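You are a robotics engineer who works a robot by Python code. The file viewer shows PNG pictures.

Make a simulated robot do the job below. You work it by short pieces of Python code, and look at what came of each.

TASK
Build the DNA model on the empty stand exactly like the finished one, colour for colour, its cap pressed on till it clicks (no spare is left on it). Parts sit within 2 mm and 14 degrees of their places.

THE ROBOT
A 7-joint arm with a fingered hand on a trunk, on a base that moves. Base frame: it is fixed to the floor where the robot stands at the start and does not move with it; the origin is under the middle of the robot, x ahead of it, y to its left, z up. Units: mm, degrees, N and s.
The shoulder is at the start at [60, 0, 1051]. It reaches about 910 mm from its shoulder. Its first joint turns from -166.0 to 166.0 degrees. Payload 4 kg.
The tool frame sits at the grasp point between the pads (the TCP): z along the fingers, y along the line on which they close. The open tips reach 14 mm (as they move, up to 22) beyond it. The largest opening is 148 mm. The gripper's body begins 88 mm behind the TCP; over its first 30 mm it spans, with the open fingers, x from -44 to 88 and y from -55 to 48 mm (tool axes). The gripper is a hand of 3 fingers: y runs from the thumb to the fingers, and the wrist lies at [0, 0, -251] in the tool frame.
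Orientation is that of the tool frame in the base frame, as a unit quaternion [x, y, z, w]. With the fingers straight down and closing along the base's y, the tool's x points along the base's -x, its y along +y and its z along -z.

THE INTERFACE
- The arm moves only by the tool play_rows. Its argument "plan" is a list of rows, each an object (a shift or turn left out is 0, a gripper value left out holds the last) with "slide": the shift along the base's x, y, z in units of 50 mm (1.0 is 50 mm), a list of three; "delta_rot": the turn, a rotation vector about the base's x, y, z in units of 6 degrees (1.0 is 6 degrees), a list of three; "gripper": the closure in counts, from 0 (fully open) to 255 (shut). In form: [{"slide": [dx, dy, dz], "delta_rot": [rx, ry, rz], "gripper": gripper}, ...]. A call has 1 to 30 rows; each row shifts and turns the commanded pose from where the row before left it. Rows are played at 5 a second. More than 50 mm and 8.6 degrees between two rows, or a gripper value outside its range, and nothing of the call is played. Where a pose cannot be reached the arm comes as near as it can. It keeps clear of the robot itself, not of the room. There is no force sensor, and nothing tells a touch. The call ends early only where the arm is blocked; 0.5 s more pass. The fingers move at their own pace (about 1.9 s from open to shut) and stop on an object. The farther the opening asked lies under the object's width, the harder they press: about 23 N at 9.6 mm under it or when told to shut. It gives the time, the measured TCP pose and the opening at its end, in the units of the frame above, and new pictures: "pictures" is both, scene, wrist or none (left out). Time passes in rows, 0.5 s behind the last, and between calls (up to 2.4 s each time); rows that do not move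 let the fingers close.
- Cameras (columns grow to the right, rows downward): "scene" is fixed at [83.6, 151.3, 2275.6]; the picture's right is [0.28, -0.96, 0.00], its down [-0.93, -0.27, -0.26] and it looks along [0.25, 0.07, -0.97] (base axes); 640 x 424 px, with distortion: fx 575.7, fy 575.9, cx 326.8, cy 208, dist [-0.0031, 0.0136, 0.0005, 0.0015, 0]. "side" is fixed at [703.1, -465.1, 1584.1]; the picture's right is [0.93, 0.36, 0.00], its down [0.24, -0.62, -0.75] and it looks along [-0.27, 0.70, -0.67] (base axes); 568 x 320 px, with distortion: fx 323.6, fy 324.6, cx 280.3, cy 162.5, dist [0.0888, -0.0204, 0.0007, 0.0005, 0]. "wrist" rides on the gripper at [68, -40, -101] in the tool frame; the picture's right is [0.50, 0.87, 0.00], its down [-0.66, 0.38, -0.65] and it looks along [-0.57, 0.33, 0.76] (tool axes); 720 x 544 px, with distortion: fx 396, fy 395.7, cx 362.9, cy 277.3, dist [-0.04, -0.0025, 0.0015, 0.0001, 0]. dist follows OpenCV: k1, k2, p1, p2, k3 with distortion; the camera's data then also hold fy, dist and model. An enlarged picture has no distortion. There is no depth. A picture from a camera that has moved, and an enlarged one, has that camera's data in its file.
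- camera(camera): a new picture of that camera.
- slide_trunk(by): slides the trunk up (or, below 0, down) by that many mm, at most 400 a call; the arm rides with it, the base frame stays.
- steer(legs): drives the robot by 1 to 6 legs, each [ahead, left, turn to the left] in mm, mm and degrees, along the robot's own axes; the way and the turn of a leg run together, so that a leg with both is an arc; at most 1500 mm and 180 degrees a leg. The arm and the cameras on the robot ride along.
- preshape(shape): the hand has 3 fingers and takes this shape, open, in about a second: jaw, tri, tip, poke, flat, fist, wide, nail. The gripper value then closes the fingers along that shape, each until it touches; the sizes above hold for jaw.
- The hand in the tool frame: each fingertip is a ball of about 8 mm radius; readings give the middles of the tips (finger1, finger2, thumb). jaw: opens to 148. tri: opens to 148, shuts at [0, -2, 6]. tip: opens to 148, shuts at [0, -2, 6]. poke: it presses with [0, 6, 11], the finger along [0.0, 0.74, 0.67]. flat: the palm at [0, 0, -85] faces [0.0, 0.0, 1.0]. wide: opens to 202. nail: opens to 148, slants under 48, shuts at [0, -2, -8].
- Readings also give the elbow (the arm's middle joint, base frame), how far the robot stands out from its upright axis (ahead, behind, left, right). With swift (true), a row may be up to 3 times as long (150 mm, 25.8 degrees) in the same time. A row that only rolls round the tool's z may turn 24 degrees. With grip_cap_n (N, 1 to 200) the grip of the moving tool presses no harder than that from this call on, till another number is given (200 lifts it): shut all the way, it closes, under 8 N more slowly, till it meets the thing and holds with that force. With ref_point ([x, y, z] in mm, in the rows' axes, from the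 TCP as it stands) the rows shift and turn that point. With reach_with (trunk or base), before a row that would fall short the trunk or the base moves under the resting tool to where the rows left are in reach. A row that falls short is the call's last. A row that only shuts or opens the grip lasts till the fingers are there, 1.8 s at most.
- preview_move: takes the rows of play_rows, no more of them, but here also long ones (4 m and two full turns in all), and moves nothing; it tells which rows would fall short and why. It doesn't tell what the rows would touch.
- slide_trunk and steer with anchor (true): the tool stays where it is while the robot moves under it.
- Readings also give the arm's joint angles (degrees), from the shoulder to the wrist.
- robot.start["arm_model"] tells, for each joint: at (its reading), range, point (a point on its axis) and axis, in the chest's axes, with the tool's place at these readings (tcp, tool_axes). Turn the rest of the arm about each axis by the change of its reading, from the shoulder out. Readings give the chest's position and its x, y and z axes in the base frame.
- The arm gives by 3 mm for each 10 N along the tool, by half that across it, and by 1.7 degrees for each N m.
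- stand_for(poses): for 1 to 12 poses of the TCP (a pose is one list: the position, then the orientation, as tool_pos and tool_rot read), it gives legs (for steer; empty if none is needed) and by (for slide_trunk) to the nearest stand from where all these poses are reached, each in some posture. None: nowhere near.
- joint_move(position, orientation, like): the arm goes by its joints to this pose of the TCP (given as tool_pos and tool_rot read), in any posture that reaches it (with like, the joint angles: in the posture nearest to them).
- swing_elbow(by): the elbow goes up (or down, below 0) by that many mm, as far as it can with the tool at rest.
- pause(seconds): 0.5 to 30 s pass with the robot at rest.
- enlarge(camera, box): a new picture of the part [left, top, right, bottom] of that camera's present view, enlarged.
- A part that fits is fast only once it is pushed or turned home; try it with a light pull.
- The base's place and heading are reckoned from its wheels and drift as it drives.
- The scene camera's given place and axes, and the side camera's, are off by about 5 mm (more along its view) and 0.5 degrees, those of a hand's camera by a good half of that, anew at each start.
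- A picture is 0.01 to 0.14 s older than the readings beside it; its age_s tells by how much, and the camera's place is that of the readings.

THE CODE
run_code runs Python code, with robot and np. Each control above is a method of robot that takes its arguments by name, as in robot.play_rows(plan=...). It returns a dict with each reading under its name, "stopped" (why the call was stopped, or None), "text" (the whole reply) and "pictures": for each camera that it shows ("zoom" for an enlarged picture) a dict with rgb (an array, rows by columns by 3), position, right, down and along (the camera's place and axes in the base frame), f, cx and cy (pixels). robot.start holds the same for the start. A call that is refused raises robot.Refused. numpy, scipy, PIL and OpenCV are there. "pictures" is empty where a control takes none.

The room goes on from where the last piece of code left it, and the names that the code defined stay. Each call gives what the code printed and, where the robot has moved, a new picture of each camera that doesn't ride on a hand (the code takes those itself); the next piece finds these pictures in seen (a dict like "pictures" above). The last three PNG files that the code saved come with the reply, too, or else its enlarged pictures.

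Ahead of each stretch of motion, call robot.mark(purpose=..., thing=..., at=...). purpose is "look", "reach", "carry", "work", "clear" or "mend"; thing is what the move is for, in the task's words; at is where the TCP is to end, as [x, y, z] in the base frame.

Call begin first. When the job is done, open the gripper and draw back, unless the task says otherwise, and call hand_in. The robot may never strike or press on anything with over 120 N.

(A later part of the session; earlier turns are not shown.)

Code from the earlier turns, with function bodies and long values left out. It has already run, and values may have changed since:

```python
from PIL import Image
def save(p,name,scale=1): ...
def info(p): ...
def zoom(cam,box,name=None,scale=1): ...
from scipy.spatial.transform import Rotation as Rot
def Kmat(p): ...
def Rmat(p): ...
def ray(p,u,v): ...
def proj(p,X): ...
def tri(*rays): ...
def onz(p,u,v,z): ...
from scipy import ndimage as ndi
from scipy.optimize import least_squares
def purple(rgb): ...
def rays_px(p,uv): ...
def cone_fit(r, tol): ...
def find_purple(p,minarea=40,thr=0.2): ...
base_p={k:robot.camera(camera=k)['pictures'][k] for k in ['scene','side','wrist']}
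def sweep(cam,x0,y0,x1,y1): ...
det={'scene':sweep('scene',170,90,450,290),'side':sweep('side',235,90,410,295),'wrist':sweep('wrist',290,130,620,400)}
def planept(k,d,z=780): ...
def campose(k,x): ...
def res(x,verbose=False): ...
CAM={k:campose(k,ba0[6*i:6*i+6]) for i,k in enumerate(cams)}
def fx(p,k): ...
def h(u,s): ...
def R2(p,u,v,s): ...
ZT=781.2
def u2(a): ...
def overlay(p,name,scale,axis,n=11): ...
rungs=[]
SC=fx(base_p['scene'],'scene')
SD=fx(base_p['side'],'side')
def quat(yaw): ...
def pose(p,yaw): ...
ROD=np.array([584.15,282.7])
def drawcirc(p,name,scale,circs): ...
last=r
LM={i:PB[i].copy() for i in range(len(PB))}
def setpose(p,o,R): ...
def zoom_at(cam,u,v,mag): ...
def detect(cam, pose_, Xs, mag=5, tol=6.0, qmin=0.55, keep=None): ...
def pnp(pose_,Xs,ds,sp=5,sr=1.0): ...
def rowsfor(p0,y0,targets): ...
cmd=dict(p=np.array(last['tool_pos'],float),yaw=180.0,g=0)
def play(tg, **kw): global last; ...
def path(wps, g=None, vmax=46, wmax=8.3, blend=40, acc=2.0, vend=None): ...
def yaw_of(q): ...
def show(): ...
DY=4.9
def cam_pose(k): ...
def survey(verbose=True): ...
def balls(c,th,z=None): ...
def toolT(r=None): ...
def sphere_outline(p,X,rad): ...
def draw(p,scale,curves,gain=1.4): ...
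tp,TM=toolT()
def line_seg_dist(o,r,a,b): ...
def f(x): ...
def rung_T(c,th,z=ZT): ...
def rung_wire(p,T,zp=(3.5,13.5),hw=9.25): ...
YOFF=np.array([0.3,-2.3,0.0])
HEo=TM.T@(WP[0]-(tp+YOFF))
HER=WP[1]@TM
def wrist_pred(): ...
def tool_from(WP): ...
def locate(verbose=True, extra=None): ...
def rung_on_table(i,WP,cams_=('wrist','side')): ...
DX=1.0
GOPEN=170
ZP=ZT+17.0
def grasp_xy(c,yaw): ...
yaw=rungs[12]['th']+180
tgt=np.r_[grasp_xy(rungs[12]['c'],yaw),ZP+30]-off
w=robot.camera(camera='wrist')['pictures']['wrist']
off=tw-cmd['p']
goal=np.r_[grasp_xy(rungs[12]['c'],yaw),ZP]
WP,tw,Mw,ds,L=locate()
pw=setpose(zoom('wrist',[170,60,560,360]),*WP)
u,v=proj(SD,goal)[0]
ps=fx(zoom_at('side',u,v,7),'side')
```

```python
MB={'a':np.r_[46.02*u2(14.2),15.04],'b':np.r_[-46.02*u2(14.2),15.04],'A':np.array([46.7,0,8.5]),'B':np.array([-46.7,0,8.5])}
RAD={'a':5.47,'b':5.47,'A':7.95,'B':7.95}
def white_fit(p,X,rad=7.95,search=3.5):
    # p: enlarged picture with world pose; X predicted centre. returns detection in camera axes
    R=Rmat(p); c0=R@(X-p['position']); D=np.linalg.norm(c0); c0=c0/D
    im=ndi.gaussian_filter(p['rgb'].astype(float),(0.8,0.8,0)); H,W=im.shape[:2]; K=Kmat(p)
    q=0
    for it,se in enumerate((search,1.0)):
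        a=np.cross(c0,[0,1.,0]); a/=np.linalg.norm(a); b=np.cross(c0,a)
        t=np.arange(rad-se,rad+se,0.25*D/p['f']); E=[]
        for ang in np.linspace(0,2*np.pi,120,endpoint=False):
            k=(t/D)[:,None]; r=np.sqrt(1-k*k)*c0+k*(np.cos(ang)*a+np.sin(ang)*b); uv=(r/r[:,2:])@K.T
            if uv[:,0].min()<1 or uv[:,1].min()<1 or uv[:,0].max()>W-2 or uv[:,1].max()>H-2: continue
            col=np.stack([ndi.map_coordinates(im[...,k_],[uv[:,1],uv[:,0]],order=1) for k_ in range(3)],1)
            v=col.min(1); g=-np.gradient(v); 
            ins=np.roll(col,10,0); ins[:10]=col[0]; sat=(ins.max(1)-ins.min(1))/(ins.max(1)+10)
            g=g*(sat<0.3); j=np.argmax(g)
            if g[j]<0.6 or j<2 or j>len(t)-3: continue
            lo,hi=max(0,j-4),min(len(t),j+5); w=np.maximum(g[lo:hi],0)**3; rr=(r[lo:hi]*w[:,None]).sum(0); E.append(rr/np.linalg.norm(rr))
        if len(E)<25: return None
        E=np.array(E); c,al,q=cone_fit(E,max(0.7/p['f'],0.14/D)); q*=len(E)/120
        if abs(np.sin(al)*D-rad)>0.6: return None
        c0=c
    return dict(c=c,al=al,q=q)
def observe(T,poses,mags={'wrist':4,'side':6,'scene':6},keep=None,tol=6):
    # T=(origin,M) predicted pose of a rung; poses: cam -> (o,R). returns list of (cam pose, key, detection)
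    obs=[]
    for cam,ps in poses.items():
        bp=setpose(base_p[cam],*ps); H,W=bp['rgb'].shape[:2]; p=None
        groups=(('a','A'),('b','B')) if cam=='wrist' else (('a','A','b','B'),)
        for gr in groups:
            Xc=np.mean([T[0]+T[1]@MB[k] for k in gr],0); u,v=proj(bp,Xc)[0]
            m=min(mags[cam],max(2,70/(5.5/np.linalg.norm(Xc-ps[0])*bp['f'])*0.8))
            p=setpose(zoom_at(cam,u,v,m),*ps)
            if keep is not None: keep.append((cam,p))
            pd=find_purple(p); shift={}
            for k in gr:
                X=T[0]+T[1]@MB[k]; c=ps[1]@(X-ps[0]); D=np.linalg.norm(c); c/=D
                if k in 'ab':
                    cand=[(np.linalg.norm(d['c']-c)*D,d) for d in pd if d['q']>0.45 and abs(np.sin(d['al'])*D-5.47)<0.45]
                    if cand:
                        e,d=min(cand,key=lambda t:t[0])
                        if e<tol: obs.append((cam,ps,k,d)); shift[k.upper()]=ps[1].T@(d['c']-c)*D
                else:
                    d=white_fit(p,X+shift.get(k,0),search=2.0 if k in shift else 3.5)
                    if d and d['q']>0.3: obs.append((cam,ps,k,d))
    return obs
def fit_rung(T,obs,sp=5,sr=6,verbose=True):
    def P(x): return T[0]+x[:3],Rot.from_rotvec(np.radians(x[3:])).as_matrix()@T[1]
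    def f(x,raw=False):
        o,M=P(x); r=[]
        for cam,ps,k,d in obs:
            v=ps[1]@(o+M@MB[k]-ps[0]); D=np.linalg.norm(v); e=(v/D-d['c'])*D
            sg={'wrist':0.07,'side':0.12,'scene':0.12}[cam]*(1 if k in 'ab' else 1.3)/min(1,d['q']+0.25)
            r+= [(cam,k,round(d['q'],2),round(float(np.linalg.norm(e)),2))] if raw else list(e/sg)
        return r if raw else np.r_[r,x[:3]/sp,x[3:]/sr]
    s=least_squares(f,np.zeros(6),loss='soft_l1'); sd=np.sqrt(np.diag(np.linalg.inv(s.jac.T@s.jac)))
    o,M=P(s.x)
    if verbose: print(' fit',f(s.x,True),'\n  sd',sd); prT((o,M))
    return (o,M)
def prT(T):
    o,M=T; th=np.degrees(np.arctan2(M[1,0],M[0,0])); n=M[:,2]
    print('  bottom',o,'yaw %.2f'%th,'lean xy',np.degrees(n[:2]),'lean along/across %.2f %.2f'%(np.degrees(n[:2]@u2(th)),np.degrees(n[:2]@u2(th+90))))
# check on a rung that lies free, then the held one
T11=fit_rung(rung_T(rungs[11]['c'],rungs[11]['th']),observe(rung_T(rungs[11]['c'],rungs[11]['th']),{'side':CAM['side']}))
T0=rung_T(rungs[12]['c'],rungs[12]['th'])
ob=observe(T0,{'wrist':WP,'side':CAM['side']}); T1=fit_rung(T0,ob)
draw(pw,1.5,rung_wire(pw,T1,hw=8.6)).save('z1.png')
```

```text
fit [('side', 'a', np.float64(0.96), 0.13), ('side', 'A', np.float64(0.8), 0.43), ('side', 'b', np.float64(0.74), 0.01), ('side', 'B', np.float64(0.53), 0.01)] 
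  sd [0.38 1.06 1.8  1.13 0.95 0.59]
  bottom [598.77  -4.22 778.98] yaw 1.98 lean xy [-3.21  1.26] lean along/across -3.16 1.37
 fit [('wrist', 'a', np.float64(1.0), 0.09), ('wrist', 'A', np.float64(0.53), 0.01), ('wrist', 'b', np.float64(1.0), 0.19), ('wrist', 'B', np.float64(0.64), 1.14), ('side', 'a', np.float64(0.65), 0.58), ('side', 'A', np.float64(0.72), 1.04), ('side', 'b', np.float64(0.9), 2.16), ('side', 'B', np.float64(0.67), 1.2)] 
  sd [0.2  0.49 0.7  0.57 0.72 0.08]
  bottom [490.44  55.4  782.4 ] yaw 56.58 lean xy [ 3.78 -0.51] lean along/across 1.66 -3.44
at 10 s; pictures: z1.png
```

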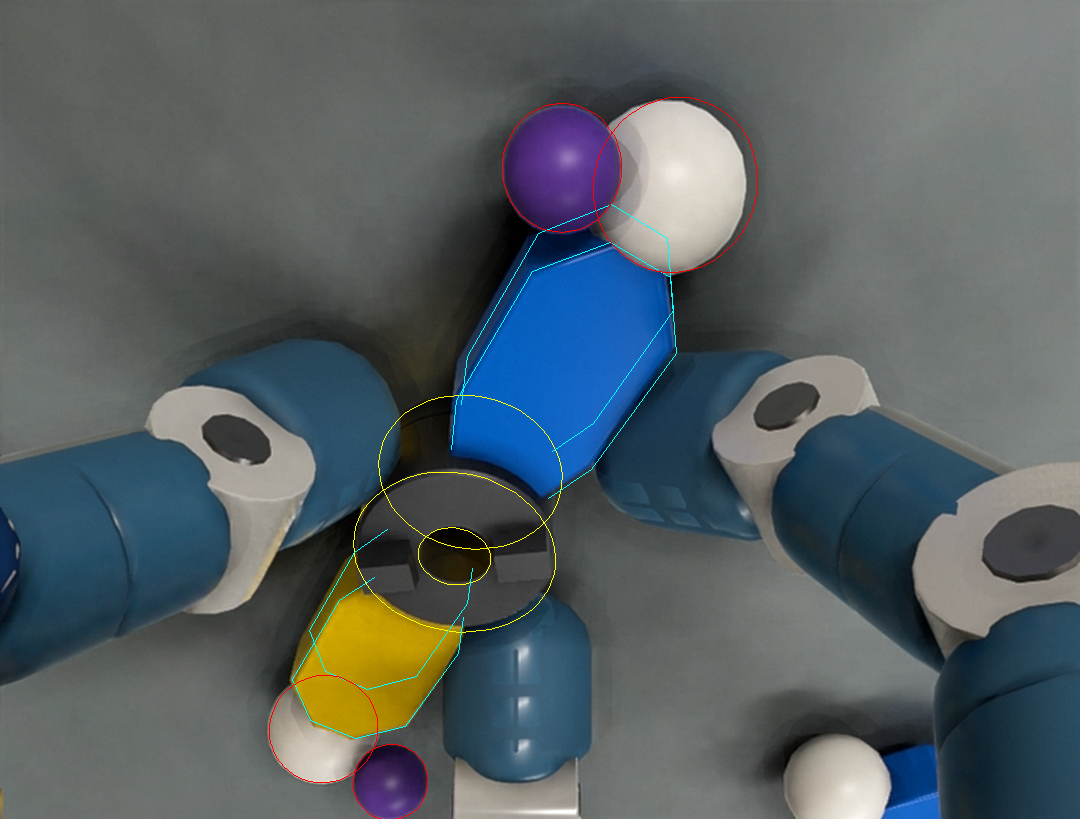

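```python
WP,tw,Mw,ds,L=locate()
keep=[]; ob=observe(T0,{'wrist':WP,'side':CAM['side']},keep=keep); T1=fit_rung(T0,ob)
ims=[]
for cam,p in keep:
    cs=[(sphere_outline(p,ps_[0]+ps_[1].T@d['c']*100,100*np.sin(d['al'])),(0,255,0)) for c_,ps_,k,d in ob if c_==cam]
    ims.append(draw(p,1 if cam=='wrist' else 2.5,cs))
im=Image.new('RGB',(1440,546)); im.paste(ims[0],(0,0)); im.paste(ims[1],(720,0)); im.save('z1.png'); ims[2].save('z2.png')
for k in 'abAB':
    rs=[(ps_[0],ps_[1].T@d['c']) for c_,ps_,kk,d in ob if kk==k]
    if len(rs)>1: print(k,tri(*rs))
# white ball position from free rungs
for i in (1,2,3,7,8,9,11,6):
    T=rung_T(rungs[i]['c'],rungs[i]['th']); o_=observe(T,{'side':CAM['side'],'scene':CAM['scene']})
    for k in 'AB':
        rs=[(ps_[0],ps_[1].T@d['c']) for c_,ps_,kk,d in o_ if kk==k]
        if len(rs)>1: X,e=tri(*rs); print(i,k,T[1].T@(X-T[0]),round(e[0],2),[round(d['q'],2) for c_,ps_,kk,d in o_ if kk==k])
```

```text
landmarks [12, 14, 23] rms 0.012 sd [0.22 0.18 0.26 0.04 0.07 0.04] 
 tool world [484.69  56.44 797.59] -read [ 0.09 -1.66 -0.21] -cmd [ 0.05 -1.62  0.43] rot [ 0.05 -0.01  0.06]
 fit [('wrist', 'a', np.float64(1.0), 0.09), ('wrist', 'A', np.float64(0.53), 0.01), ('wrist', 'b', np.float64(1.0), 0.19), ('wrist', 'B', np.float64(0.63), 1.16), ('side', 'a', np.float64(0.65), 0.55), ('side', 'A', np.float64(0.71), 1.01), ('side', 'b', np.float64(0.93), 2.15), ('side', 'B', np.float64(0.67), 1.19)] 
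  sd [0.2  0.48 0.69 0.56 0.72 0.08]
  bottom [490.43  55.35 782.44] yaw 56.58 lean xy [ 3.83 -0.51] lean along/across 1.69 -3.47
a (array([506.59,  97.92, 797.27]), [np.float64(0.25339232646377563), np.float64(0.2533923264637524)])
b (array([475.57,  10.55, 799.72]), [np.float64(1.0876308138367319), np.float64(1.0876308138368063)])
A (array([516.49,  92.89, 790.36]), [np.float64(0.35659355429077516), np.float64(0.35659355429071055)])
B (array([465.73,  15.38, 793.47]), [np.float64(1.0933325463888026), np.float64(1.0933325463888643)])
1 A [45.94  0.05  8.44] 0.04 [np.float64(0.87), np.float64(0.7)]
1 B [-46.12  -0.16   8.26] 0.02 [np.float64(0.43), np.float64(0.6)]
2 B [-46.22  -0.3    7.84] 0.32 [np.float64(0.38), np.float64(0.63)]
7 B [-45.93  -0.22   8.13] 0.1 [np.float64(0.48), np.float64(0.67)]
8 A [45.89  0.21  8.02] 0.09 [np.float64(0.35), np.float64(0.66)]
9 A [46.08  0.14  8.33] 0.03 [np.float64(0.52), np.float64(0.56)]
9 B [-46.    -0.22   8.49] 0.01 [np.float64(0.89), np.float64(0.71)]
6 A [46.07  0.24  8.1 ] 0.03 [np.float64(0.49), np.float64(0.58)]
6 B [-46.01  -0.3    8.15] 0.01 [np.float64(0.92), np.float64(0.71)]
at 10 s; pictures: z1.png, z2.png
```

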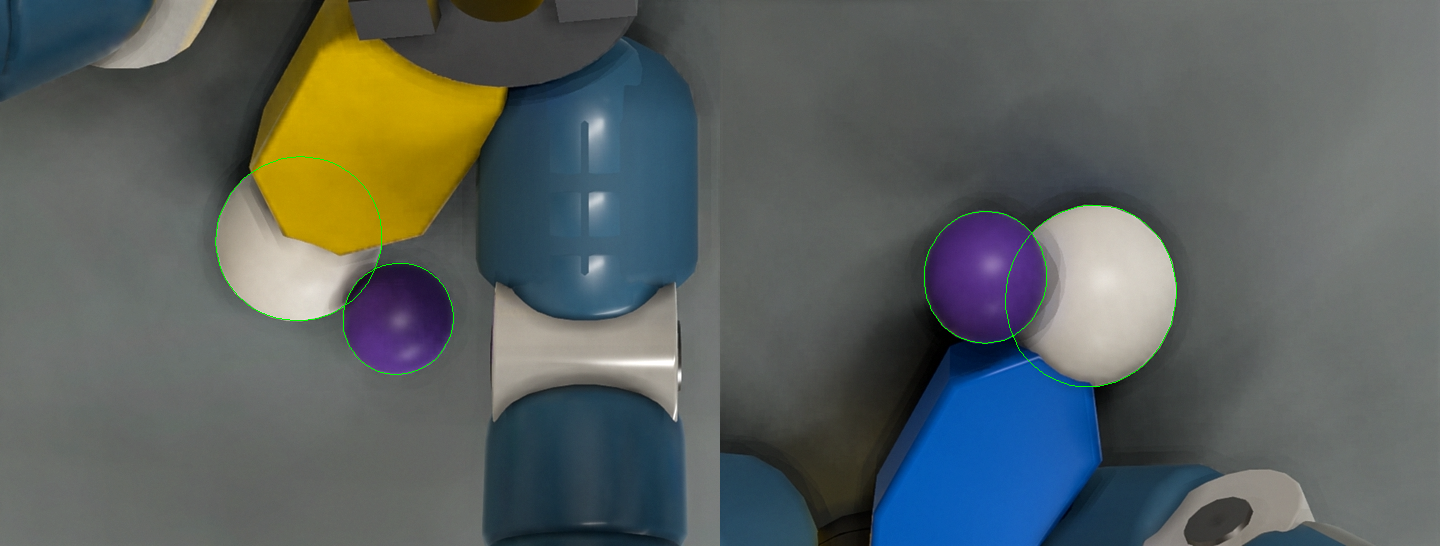

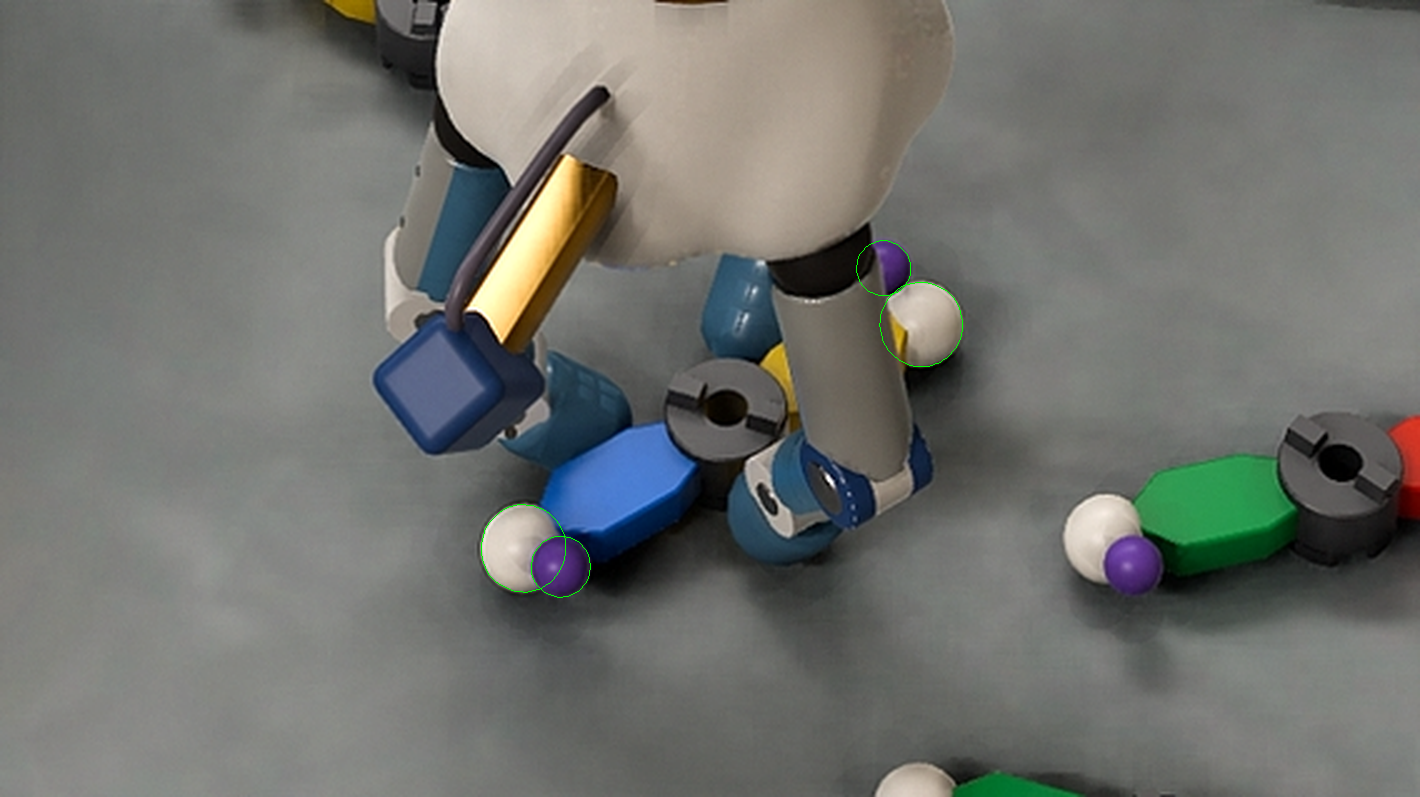

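```python
PA=13.95
MB={'a':np.r_[46.02*u2(PA),15.04],'b':np.r_[-46.02*u2(PA),15.04],'A':np.array([46.0,0,8.3]),'B':np.array([-46.0,0,8.3])}
for g in rungs: g['th']+=14.2-PA
def balls(c,th,z=None):
    z=ZT+15.04 if z is None else z
    return {'a':np.r_[np.array(c)[:2]+46.02*u2(th+PA),z],'b':np.r_[np.array(c)[:2]-46.02*u2(th+PA),z]}
def rung_wire(p,T,zp=(3.6,13.4),hw=8.6):
    o,M=T; W=lambda X: proj(p,o+np.array(X,float)@M.T); cs=[]; t=np.linspace(0,2*np.pi,60)
    for r_,z in ((11.6,0),(11.6,16.8),(4.3,16.8)): cs.append((W(np.c_[r_*np.cos(t),r_*np.sin(t),np.full(60,z)]),(255,255,0)))
    for sg in (1,-1):
        for z in zp: cs.append((W([[sg*x,y,z] for x,y in ((10,5.8),(17,hw),(33.6,hw),(40,3.2),(40,-3.2),(33.6,-hw),(17,-hw),(10,-5.8))]),(0,255,255)))
    for k in MB: cs.append((sphere_outline(p,o+M@MB[k],RAD[k]),(255,0,0)))
    return cs
T1w=fit_rung(T0,[o_ for o_ in ob if o_[0]=='wrist'])
last=robot.pause(seconds=0.5); show()
WP,tw,Mw,ds,L=locate()
ob=observe(T1w,{'wrist':WP,'side':CAM['side']}); T1=fit_rung(T0,ob); T1w=fit_rung(T0,[o_ for o_ in ob if o_[0]=='wrist'])
pw=setpose(zoom('wrist',[170,60,560,360]),*WP); draw(pw,2,rung_wire(pw,T1)).save('z1.png')
```

```text
fit [('wrist', 'a', np.float64(1.0), 0.02), ('wrist', 'A', np.float64(0.53), 0.05), ('wrist', 'b', np.float64(1.0), 0.01), ('wrist', 'B', np.float64(0.63), 0.02)] 
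  sd [0.12 0.45 0.64 0.56 0.5  0.09]
  bottom [491.37  55.74 781.66] yaw 56.72 lean xy [0.54 0.14] lean along/across 0.41 -0.38
t 10.5 cmd [484.64  58.05 797.16] 235.35 read [484.6, 58.1, 797.8] -124.46 tilt [ 0.05 -0.1 ] w 26.9 tips [[11.8, 7.4, 3.7], [-14.3, 10.2, 3.6], [0.8, -22.5, 4.5]] J [6.2, 42.3, 3.7, 125.0, -11.3, 13.0, -138.1] trunk [-566.0, 24.0]
landmarks [12, 14, 23] rms 0.012 sd [0.22 0.18 0.26 0.04 0.07 0.04] 
 tool world [484.69  56.44 797.6 ] -read [ 0.09 -1.66 -0.2 ] -cmd [ 0.05 -1.61  0.44] rot [ 0.05 -0.02  0.06]
 fit [('wrist', 'a', np.float64(0.86), 0.09), ('wrist', 'A', np.float64(0.5), 0.1), ('wrist', 'B', np.float64(0.68), 0.1), ('side', 'a', np.float64(0.65), 0.79), ('side', 'A', np.float64(0.62), 0.82), ('side', 'b', np.float64(0.89), 0.06), ('side', 'B', np.float64(0.71), 0.21)] 
  sd [0.17 0.26 0.36 0.29 0.74 0.12]
  bottom [491.64  57.09 782.79] yaw 63.14 lean xy [ 4.49 -0.27] lean along/across 1.78 -4.13
 fit [('wrist', 'a', np.float64(0.86), 0.0), ('wrist', 'A', np.float64(0.5), 0.01), ('wrist', 'B', np.float64(0.68), 0.0)] 
  sd [0.16 1.12 1.69 1.32 0.76 0.18]
  bottom [491.57  56.93 783.08] yaw 63.31 lean xy [ 4.88 -0.22] lean along/across 1.99 -4.46
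at 10 s; pictures: scene, side, z1.png
```

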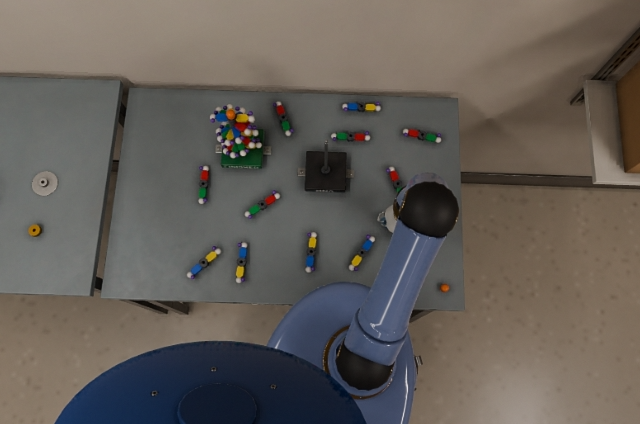

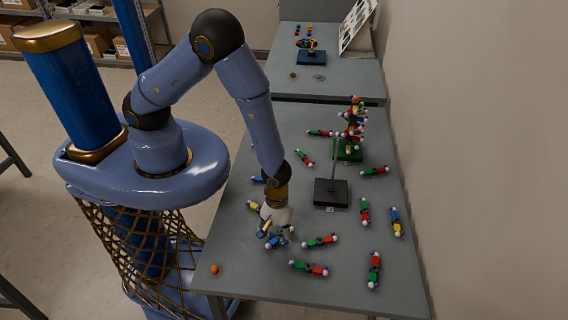

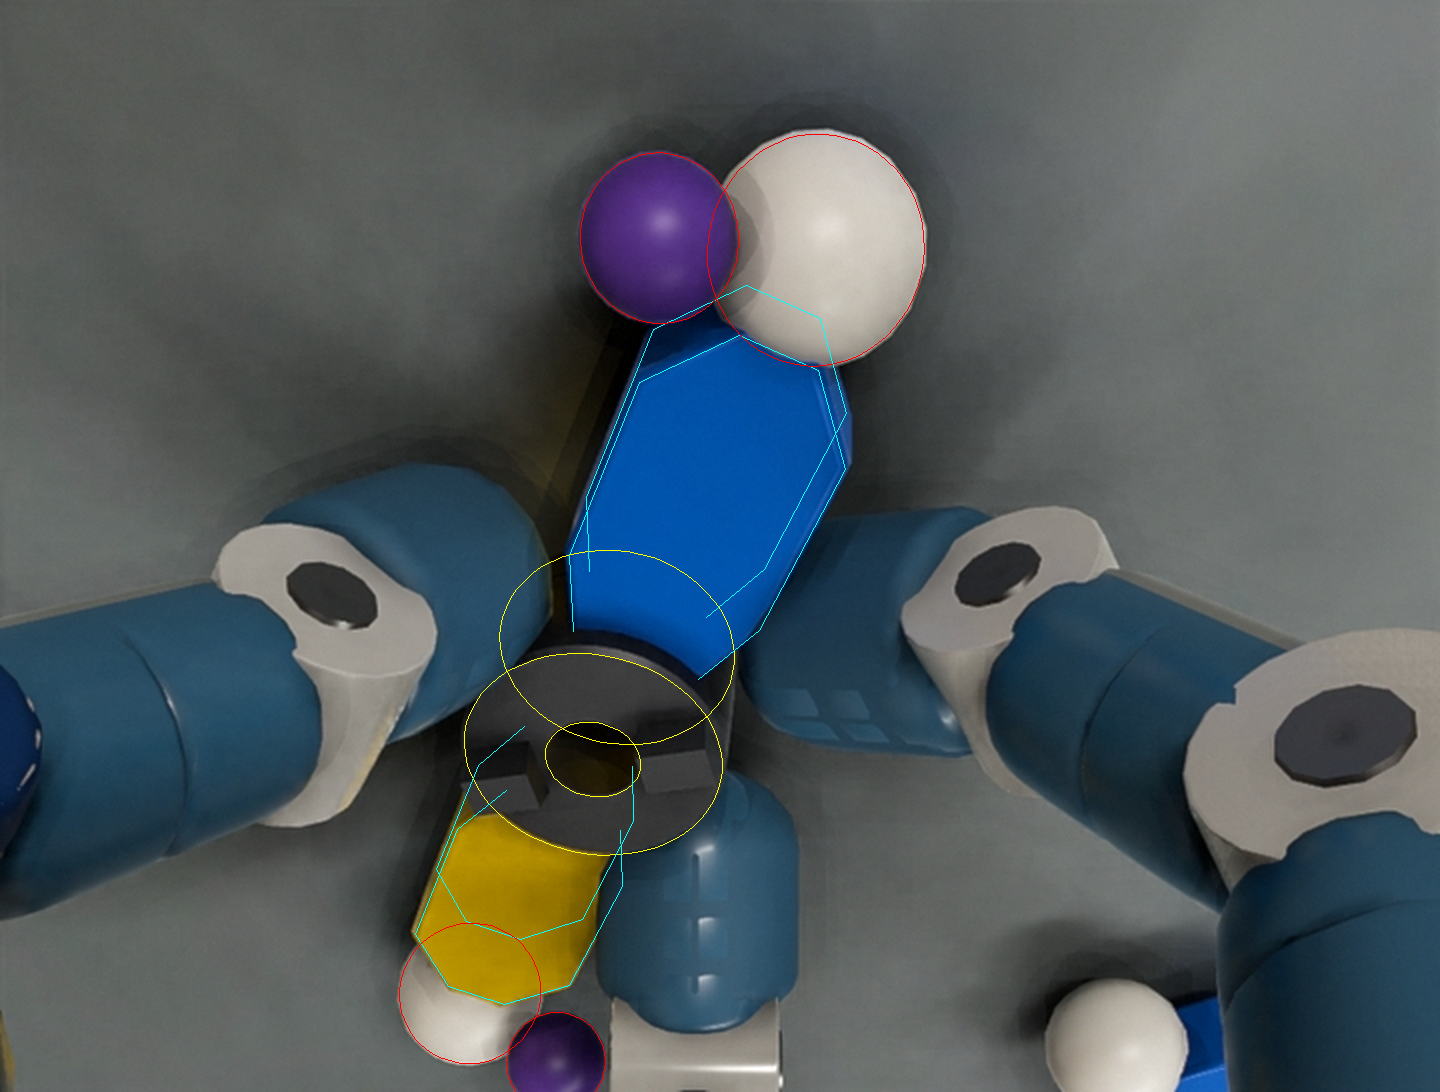

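```python
robot.mark(purpose='mend',thing='grip on the yellow-blue rung',at=[float(v) for v in cmd['p']])
play([(cmd['p'],cmd['yaw'],176)]); show()
WP,tw,Mw,ds,L=locate()
T0=rung_T([491.6,57.0],63)
ob=observe(T0,{'wrist':WP,'side':CAM['side']}); T1=fit_rung(T0,ob); T1w=fit_rung(T0,[o_ for o_ in ob if o_[0]=='wrist'])
pw=setpose(zoom('wrist',[170,60,560,380]),*WP); draw(pw,1.5,rung_wire(pw,T1)).save('z1.png')
```

```text
t 12.0 cmd [484.64  58.05 797.16] 235.35 read [484.6, 58.1, 797.8] -124.46 tilt [ 0.05 -0.1 ] w 45.3 tips [[26.1, 15.1, 6.4], [-25.8, 14.9, 5.9], [-0.1, -31.4, 5.9]] J [6.3, 42.3, 3.7, 125.0, -11.3, 13.0, -138.1] trunk [-566.0, 24.0]
landmarks [12, 14, 23] rms 0.012 sd [0.22 0.18 0.25 0.04 0.07 0.04] 
 tool world [484.71  56.45 797.66] -read [ 0.11 -1.65 -0.14] -cmd [ 0.07 -1.6   0.5 ] rot [ 0.06 -0.02  0.06]
 fit [('wrist', 'a', np.float64(0.78), 0.03), ('wrist', 'A', np.float64(0.52), 0.03), ('wrist', 'b', np.float64(1.0), 0.03), ('wrist', 'B', np.float64(0.66), 0.04), ('side', 'a', np.float64(0.58), 0.02), ('side', 'A', np.float64(0.63), 0.17), ('side', 'b', np.float64(0.96), 0.02), ('side', 'B', np.float64(0.69), 0.19)] 
  sd [0.11 0.14 0.19 0.2  0.47 0.05]
  bottom [493.13  57.41 781.22] yaw 63.00 lean xy [ 0.06 -0.03] lean along/across 0.00 -0.06
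 fit [('wrist', 'a', np.float64(0.78), 0.01), ('wrist', 'A', np.float64(0.52), 0.04), ('wrist', 'b', np.float64(1.0), 0.01), ('wrist', 'B', np.float64(0.66), 0.03)] 
  sd [0.13 0.45 0.64 0.52 0.54 0.06]
  bottom [493.1   57.2  781.54] yaw 63.02 lean xy [0.04 0.21] lean along/across 0.20 0.05
at 12 s; pictures: scene, side, z1.png
```

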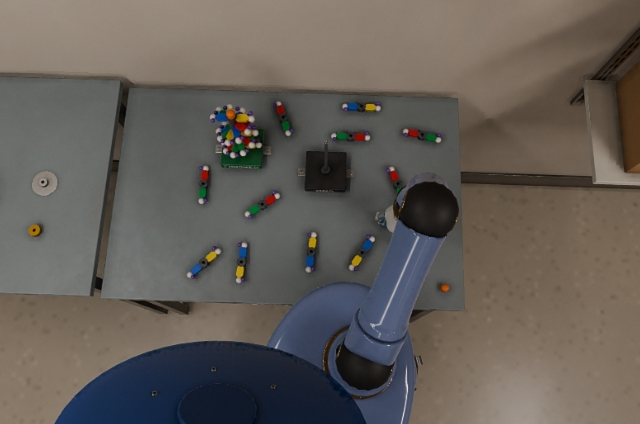

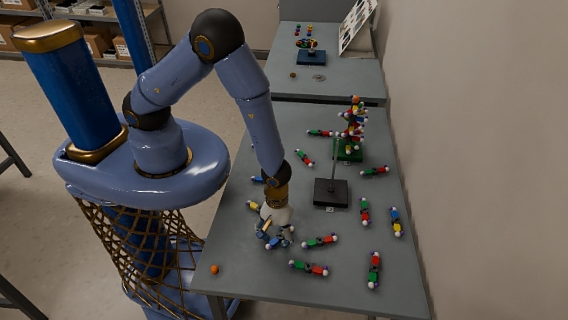

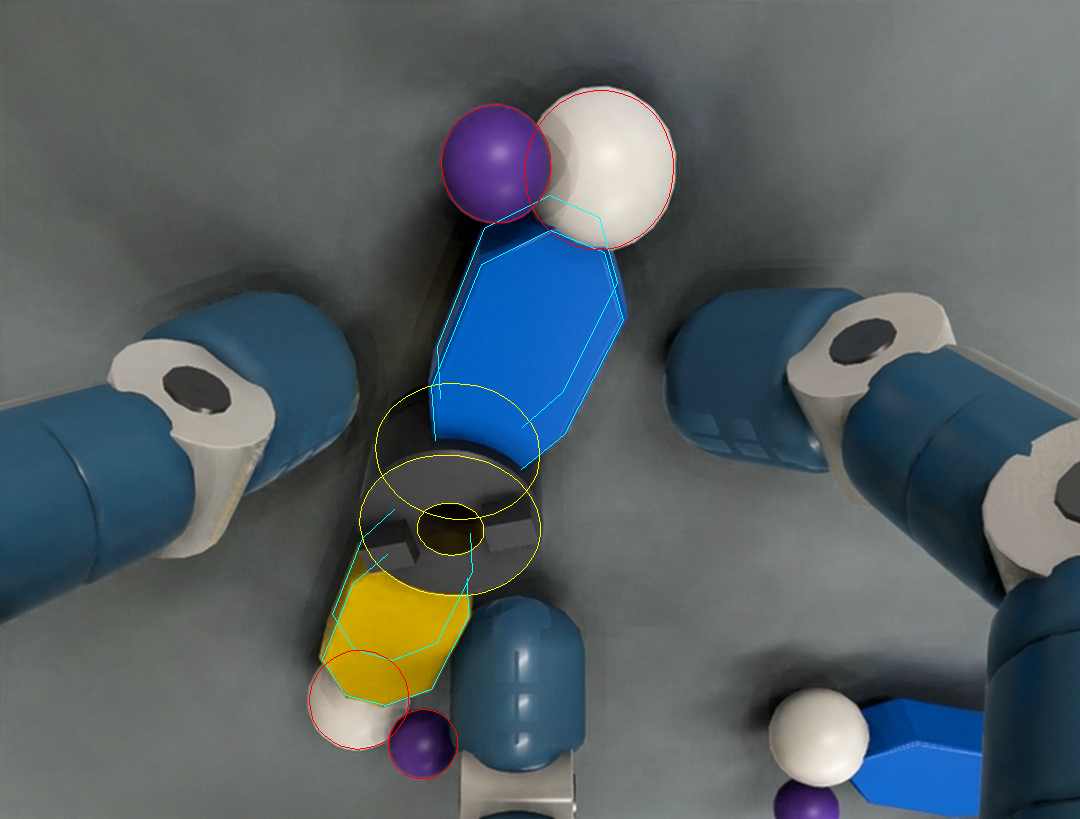

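```python
DX=0.0; DY=4.7
rungs[12].update(c=T1[0][:2].copy(),th=63.0); yaw=243.0
off=tw-cmd['p']; goal=np.r_[grasp_xy(rungs[12]['c'],yaw),ZP]
tgt=goal-off-[0,0.3,0.2]
play(path([(tgt,yaw-0.15)],vmax=4,wmax=4,acc=0.5)); show(); print(goal)
WP,tw,Mw,ds,L=locate()
def inhand(T,tw,Mw):
    o=Mw.T@(T[0]+T[1]@[0,0,8.5]-tw); M=Mw.T@T[1]; x=M[:,0]*np.sign(M[0,0])
    print('  in hand: mid',o,'yaw %.2f'%np.degrees(np.arctan2(x[1],x[0])),'axis lean',np.degrees(M[:2,2])); return Mw.T@(T[0]-tw),M
IH=inhand(T1,tw,Mw)
```

```text
t 13.1 cmd [488.87  60.84 797.5 ] 242.85 read [489.3, 60.1, 797.4] -117.07 tilt [ 0.06 -0.1 ] w 45.5 tips [[26.1, 15.1, 6.4], [-27.3, 15.7, 6.3], [-0.1, -31.4, 5.9]] J [7.1, 42.4, 5.1, 124.2, -14.7, 13.9, -141.9] trunk [-566.0, 24.0]
[488.94  59.54 798.2 ]
landmarks [12, 23] rms 0.015 sd [0.36 0.58 0.73 0.09 0.12 0.04] 
 tool world [488.84  58.41 798.62] -read [-0.46 -1.69  1.22] -cmd [-0.03 -2.43  1.12] rot [ 0.01  0.04 -0.04]
  in hand: mid [-1.07 -4.28  8.9 ] yaw -0.11 axis lean [ 0.06 -0.12]
at 13 s; pictures: scene, side, 287_zoom.png, 288_zoom.png, 289_zoom.png
```

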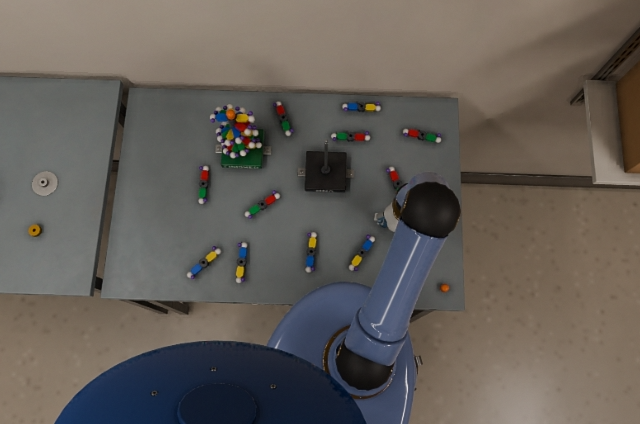

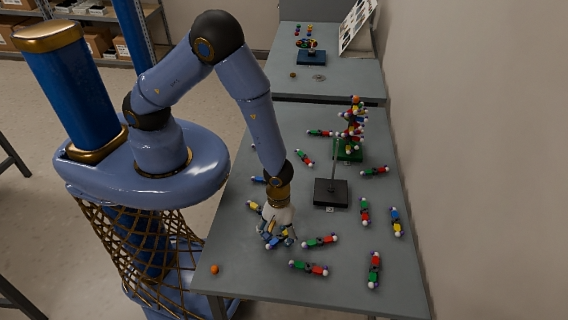

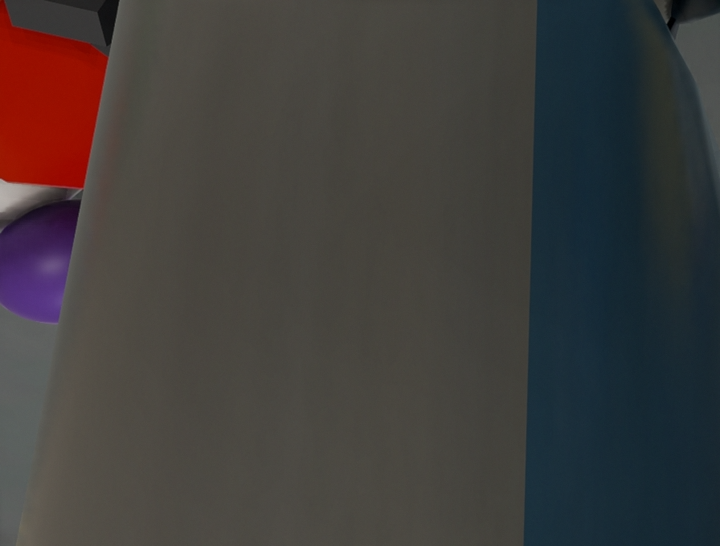

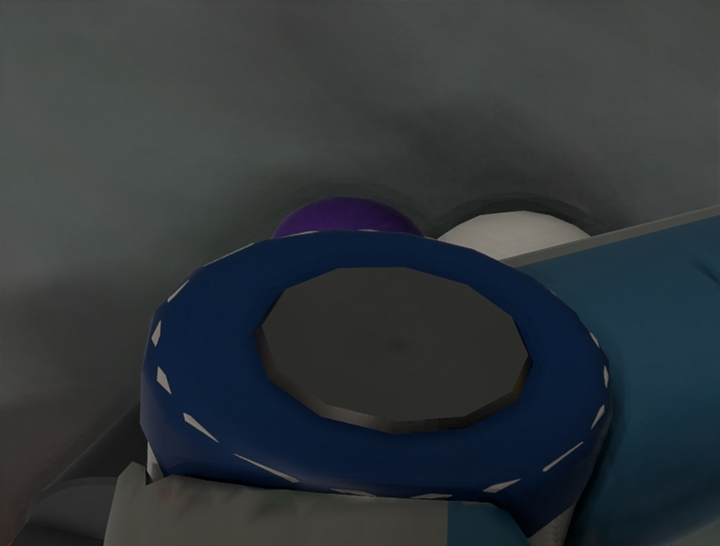

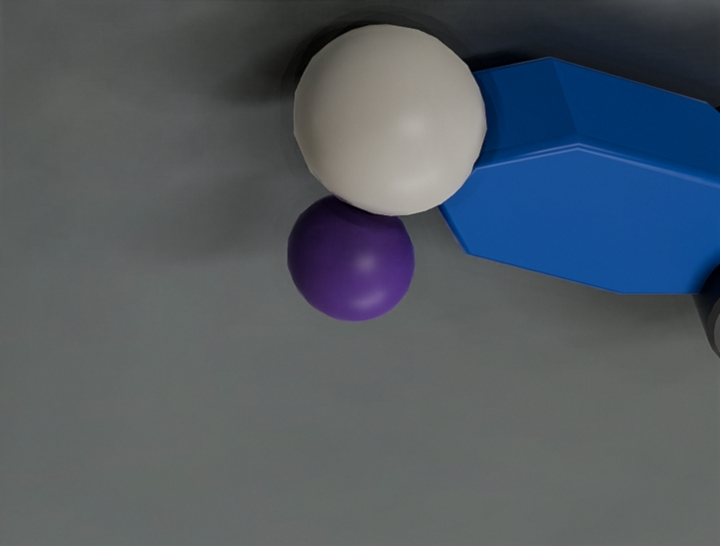

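```python
WP,tw,Mw,ds,L=locate(extra=balls(rungs[12]['c'],rungs[12]['th'])); IH=inhand(T1,tw,Mw)
robot.mark(purpose='reach',thing='yellow-blue rung for level 1',at=[float(v) for v in cmd['p']])
play([(cmd['p'],cmd['yaw'],204)]); show()
ob=observe(T1,{'wrist':WP,'side':CAM['side']}); T2=fit_rung(T1,ob); T2w=fit_rung(T1,[o_ for o_ in ob if o_[0]=='wrist']); IH=inhand(T2,tw,Mw)
pw=setpose(zoom('wrist',[170,60,560,380]),*WP); draw(pw,1.5,rung_wire(pw,T2)).save('z1.png')
```

```text
landmarks [12, 23, 'a', 'b'] rms 0.016 sd [0.19 0.11 0.22 0.06 0.09 0.02] 
 tool world [488.71  58.61 798.45] -read [-0.59 -1.49  1.05] -cmd [-0.16 -2.23  0.94] rot [ 0.04  0.03 -0.06]
  in hand: mid [-0.95 -4.48  8.73] yaw -0.13 axis lean [ 0.04 -0.12]
t 14.2 cmd [488.87  60.84 797.5 ] 242.85 read [488.3, 60.8, 796.3] -117.07 tilt [ 0.06 -0.1 ] w 32.2 tips [[16.2, 10.4, 4.0], [-18.3, 12.1, 3.8], [0.2, -23.4, 5.0]] J [7.0, 42.5, 5.1, 124.1, -14.7, 13.8, -141.9] trunk [-566.0, 24.0]
 fit [('wrist', 'a', np.float64(0.82), 0.02), ('wrist', 'A', np.float64(0.54), 0.06), ('wrist', 'b', np.float64(1.0), 0.04), ('wrist', 'B', np.float64(0.64), 0.02), ('side', 'b', np.float64(0.81), 0.03), ('side', 'B', np.float64(0.68), 0.14)] 
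  sd [0.12 0.18 0.24 0.23 0.49 0.06]
  bottom [493.52  57.16 782.27] yaw 65.21 lean xy [ 0.54 -0.62] lean along/across -0.33 -0.75
 fit [('wrist', 'a', np.float64(0.82), 0.02), ('wrist', 'A', np.float64(0.54), 0.05), ('wrist', 'b', np.float64(1.0), 0.01), ('wrist', 'B', np.float64(0.64), 0.02)] 
  sd [0.14 0.43 0.63 0.55 0.54 0.09]
  bottom [493.56  56.99 782.53] yaw 65.25 lean xy [ 0.48 -0.37] lean along/across -0.14 -0.60
  in hand: mid [-0.86 -5.05  7.68] yaw -2.34 axis lean [ 0.34 -0.81]
at 14 s; pictures: scene, side, z1.png
```

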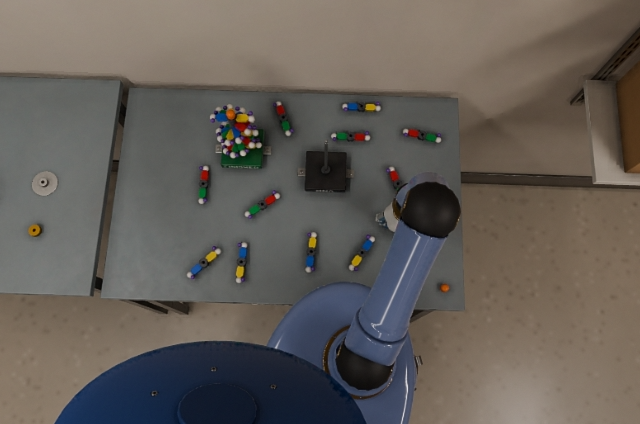

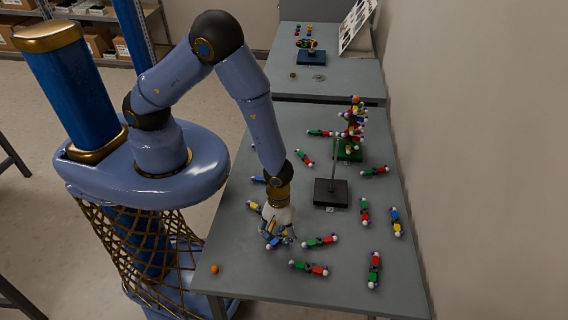

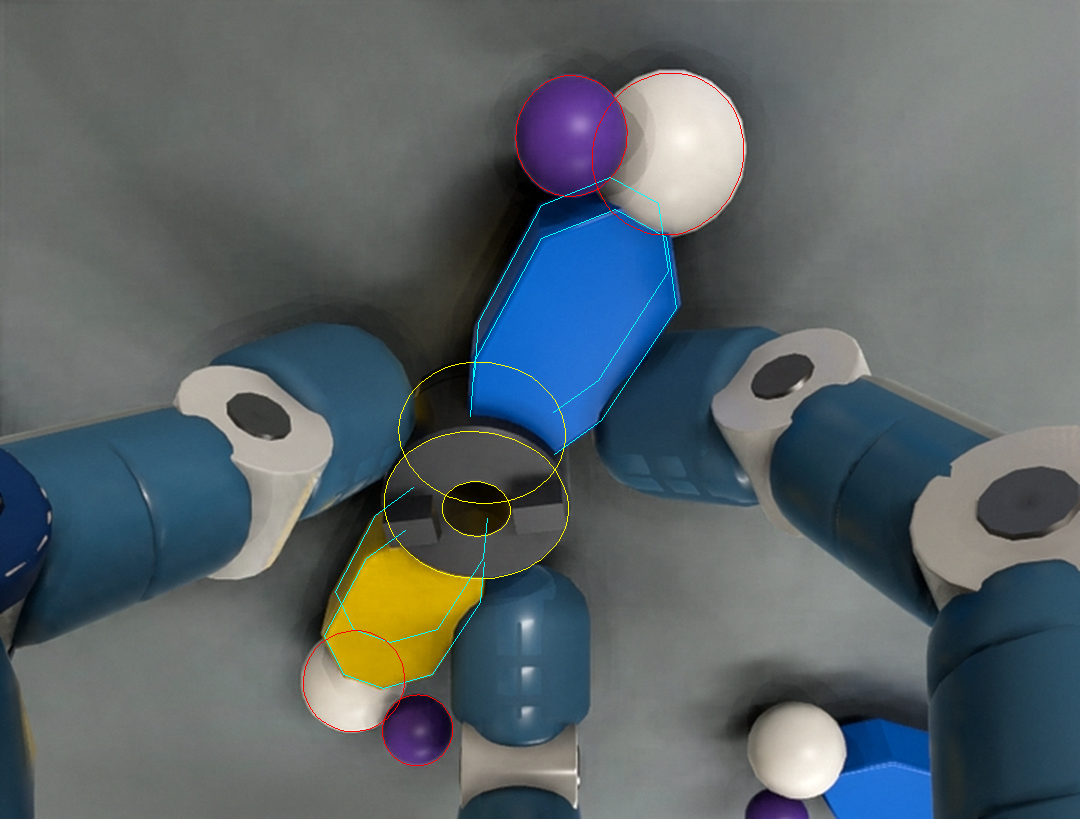

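```python
def rod_edges(p,xy,zs,rad=3.9,search=1.5):
    # offsets (mm, across the view) of the rod's two edges from the axis xy, at heights zs
    im=ndi.gaussian_filter(p['rgb'].astype(float),(0.7,0.7,0)); H,W=im.shape[:2]
    d=np.r_[xy,0]-p['position']; n=np.array([-d[1],d[0],0]); n/=np.linalg.norm(n); out=[]
    for z in zs:
        e=[]
        for sg in (-1,1):
            t=np.arange(sg*rad-search,sg*rad+search,0.04); prof=0
            ok=True
            for dz in np.linspace(-2,2,9):
                uv=proj(p,np.r_[xy,z+dz]+np.outer(t,n))
                if uv.min()<1 or uv[:,0].max()>W-2 or uv[:,1].max()>H-2: ok=False;break
                prof=prof+np.stack([ndi.map_coordinates(im[...,k],[uv[:,1],uv[:,0]],order=1) for k in range(3)],1)/9
            if not ok: break
            g=np.linalg.norm(np.gradient(prof,axis=0),axis=1); j=np.argmax(g); w=g**4*np.exp(-0.5*((t-t[j])/0.4)**2)
            e+=[(t*w).sum()/w.sum(),g[j]]
        if len(e)==4: out.append([z,(e[0]+e[2])/2,(e[2]-e[0])/2,min(e[1],e[3])])
    return n,np.array(out)
for cam,bp in (('side',SD),('scene',SC)):
    u,v=proj(bp,np.r_[ROD,920])[0]; p=fx(zoom_at(cam,u,v,5.5 if cam=='side' else 10),cam)
    n,e=rod_edges(p,ROD,np.arange(825,1000,12)); print(cam,n); print(e.T)
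draw(p,1,[]).save('z1.png')
```

```text
side [-0.99 -0.16  0.  ]
[[825.   837.   849.   861.   873.   885.   897.   909.   921.   933.   945.   957.   969.   981.   993.  ]
 [ -0.25   0.3    0.16  -0.15  -0.12  -0.15  -0.13  -0.14  -0.09  -0.06  -0.08  -0.04  -0.02  -0.06  -0.02]
 [  3.97   3.09   3.87   3.92   3.92   3.95   3.92   3.95   3.94   4.07   4.05   4.04   4.07   4.05   4.05]
 [  0.73   0.17   0.4    2.23   2.58   2.31   2.23   2.11   1.92   3.07   3.63   1.6    2.04   1.94   2.47]]
scene [-0.26  0.97  0.  ]
[[825.   837.   849.   861.   873.   885.   897.   909.   921.   933.   945.   957.   969.   981.   993.  ]
 [  0.04  -0.    -0.04   0.01  -0.05   0.02   0.01   0.03   0.02   0.05   0.03  -0.05   0.08   0.07  -0.67]
 [  3.99   4.18   4.03   4.     4.1    4.04   4.06   4.01   3.97   3.99   4.05   3.85   3.94   3.97   3.16]
 [  0.45   0.23   0.96   0.56   0.71   0.74   0.57   0.96   1.32   1.54   0.94   0.23   1.29   1.42   2.23]]
at 14 s; pictures: z1.png
```

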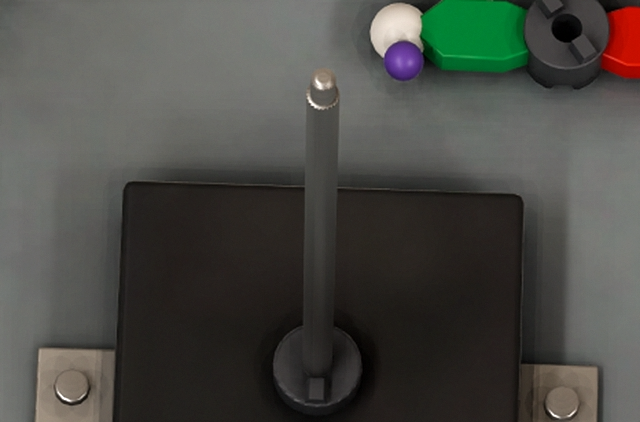

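```python
ROD=np.array([584.2,282.75])
def helix(x): return {f'f{k}{e}':np.r_[x[:2]+46.02*u2(x[2]+PA+x[3]*k+180*e),x[4]+15.04+x[5]*k] for k in range(11) for e in (0,1)}
x0=np.array([585.9,520.6,-75.7,36,811.6,17.02]); Hx=helix(x0); ho=[]
for cam in ('scene','side'):
    o,R=CAM[cam]
    for d in det[cam]:
        e={k:np.linalg.norm((R@(X-o))/np.linalg.norm(X-o)-d['c'])*np.linalg.norm(X-o) for k,X in Hx.items()}; k=min(e,key=e.get)
        if e[k]<1.5 and d['q']>0.65: ho.append((cam,k,d))
def f(x):
    Hx=helix(x); r=[]
    for cam,k,d in ho:
        o,R=CAM[cam]; v=R@(Hx[k]-o); D=np.linalg.norm(v); r+=list((v/D-d['c'])*D)
    return np.array(r)
s=least_squares(f,x0,loss='soft_l1',f_scale=0.1); print(s.x,len(ho),np.linalg.norm(f(s.x).reshape(-1,3),axis=1))
HX=s.x.copy(); LM.update(helix(HX))
def place_tcp(IH,yaw,zb):
    # TCP (world) that puts the held rung's hole bottom on the rod's axis at height zb, hand upright
    M=Rot.from_quat(quat(yaw)).as_matrix(); return np.r_[ROD,zb]-M@IH[0]
yaw=102.0; goal=place_tcp(IH,yaw,1022); print(goal)
off=np.array([0,-1.7,0.7]); p0=cmd['p'].copy()
robot.mark(purpose='carry',thing='yellow-blue rung to level 1 on the rod',at=[float(goal[0]),float(goal[1]),937.])
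tg=path([(p0+[0,0,50],cmd['yaw']-8),([530,150,1062],150),(goal-off,yaw)],blend=[30,60]); print(len(tg))
for q in tg: print(q[0],round(q[1],1),round(np.linalg.norm(q[0][:2]-ROD)))
```

```text
[586.09 520.65 -75.69  35.99 811.13  17.02] 27 [0.05 0.09 0.11 0.1  0.07 0.12 0.1  0.04 0.08 0.11 0.1  0.1  0.04 0.17 0.17 0.1  0.06 0.09 0.13 0.06 0.01 0.08 0.14 0.14 0.08 0.13 0.07]
[ 588.83  284.67 1038.18]
19
[488.87  60.84 815.84] 239.9 242
[490.17  63.65 846.68] 233.4 238
[493.6   71.08 872.04] 225.1 230
[497.6   79.76 893.  ] 216.9 221
[501.6   88.44 913.91] 208.6 211
[505.61  97.13 934.81] 200.3 202
[509.62 105.82 955.72] 192.0 192
[513.63 114.51 976.62] 183.8 182
[517.64 123.2  997.53] 175.5 173
[ 521.81  132.28 1017.76] 167.2 163
[ 526.92  143.63 1034.15] 159.0 150
[ 533.18  157.76 1045.81] 150.7 135
[ 540.7   174.93 1052.33] 142.4 116
[ 549.55  195.32 1053.38] 134.2 94
[ 559.55  218.5  1049.68] 125.9 69
[ 569.69  241.99 1045.46] 117.6 43
[ 579.82  265.48 1041.24] 109.4 18
[ 586.2   280.28 1038.58] 104.1 3
[ 588.83  286.37 1037.48] 102.0 6
at 14 s; pictures: none, as the robot has not moved
```

```python
play(tg); show()
def held(IH,verbose=True,cams_=('wrist','side','scene'),pic=True):
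    WP,tw,Mw,ds,L=locate(verbose)
    Tp=(tw+Mw@IH[0],Mw@IH[1])
    ob=observe(Tp,{c:(WP if c=='wrist' else CAM[c]) for c in cams_},tol=8); T=fit_rung(Tp,ob,verbose=verbose)
    IH=inhand(T,tw,Mw)
    e=lambda z: (T[0]+T[1][:,2]*z)[:2]-ROD
    print('  hole off rod: bottom',e(0),'top',e(17))
    if pic:
        pw=setpose(zoom('wrist',[170,40,560,380]),*WP); draw(pw,1.3,rung_wire(pw,T)+[(proj(pw,[np.r_[ROD,z] for z in (815,1012)]),(0,255,0))]).save('z1.png')
        u,v=proj(SD,T[0])[0]; ps=fx(zoom_at('side',u,v,6),'side'); draw(ps,2,[]).save('z2.png')
    return WP,tw,Mw,T,IH
WP,tw,Mw,T,IH=held(IH)
```

```text
t 18.5 cmd [ 588.83  286.37 1037.48] 102.0 read [589.4, 284.3, 1037.1] 102.09 tilt [ 0.02 -0.16] w 28.4 tips [[20.0, 11.0, 6.2], [-19.8, 11.5, 5.8], [-0.1, -23.2, 6.0]] J [-33.3, 31.4, -13.0, 85.9, 7.4, 63.5, 6.9] trunk [-566.0, 24.0]
landmarks [8, 10, 11, 15, 18, 20, 23] rms 0.469 sd [0.24 0.25 0.14 0.03 0.03 0.02] 
 tool world [ 589.16  284.33 1038.04] -read [-0.24  0.03  0.94] -cmd [ 0.32 -2.04  0.56] rot [-0.02  0.02 -0.21]
 fit [] 
  sd [5. 5. 5. 6. 6. 6.]
  bottom [ 584.52  282.37 1021.86] yaw -75.78 lean xy [-0.86  0.34] lean along/across -0.54 -0.75
  in hand: mid [-0.86 -5.05  7.68] yaw -2.34 axis lean [ 0.34 -0.81]
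  hole off rod: bottom [ 0.32 -0.38] top [ 0.06 -0.28]
at 18 s; pictures: scene, side, z1.png, z2.png
```

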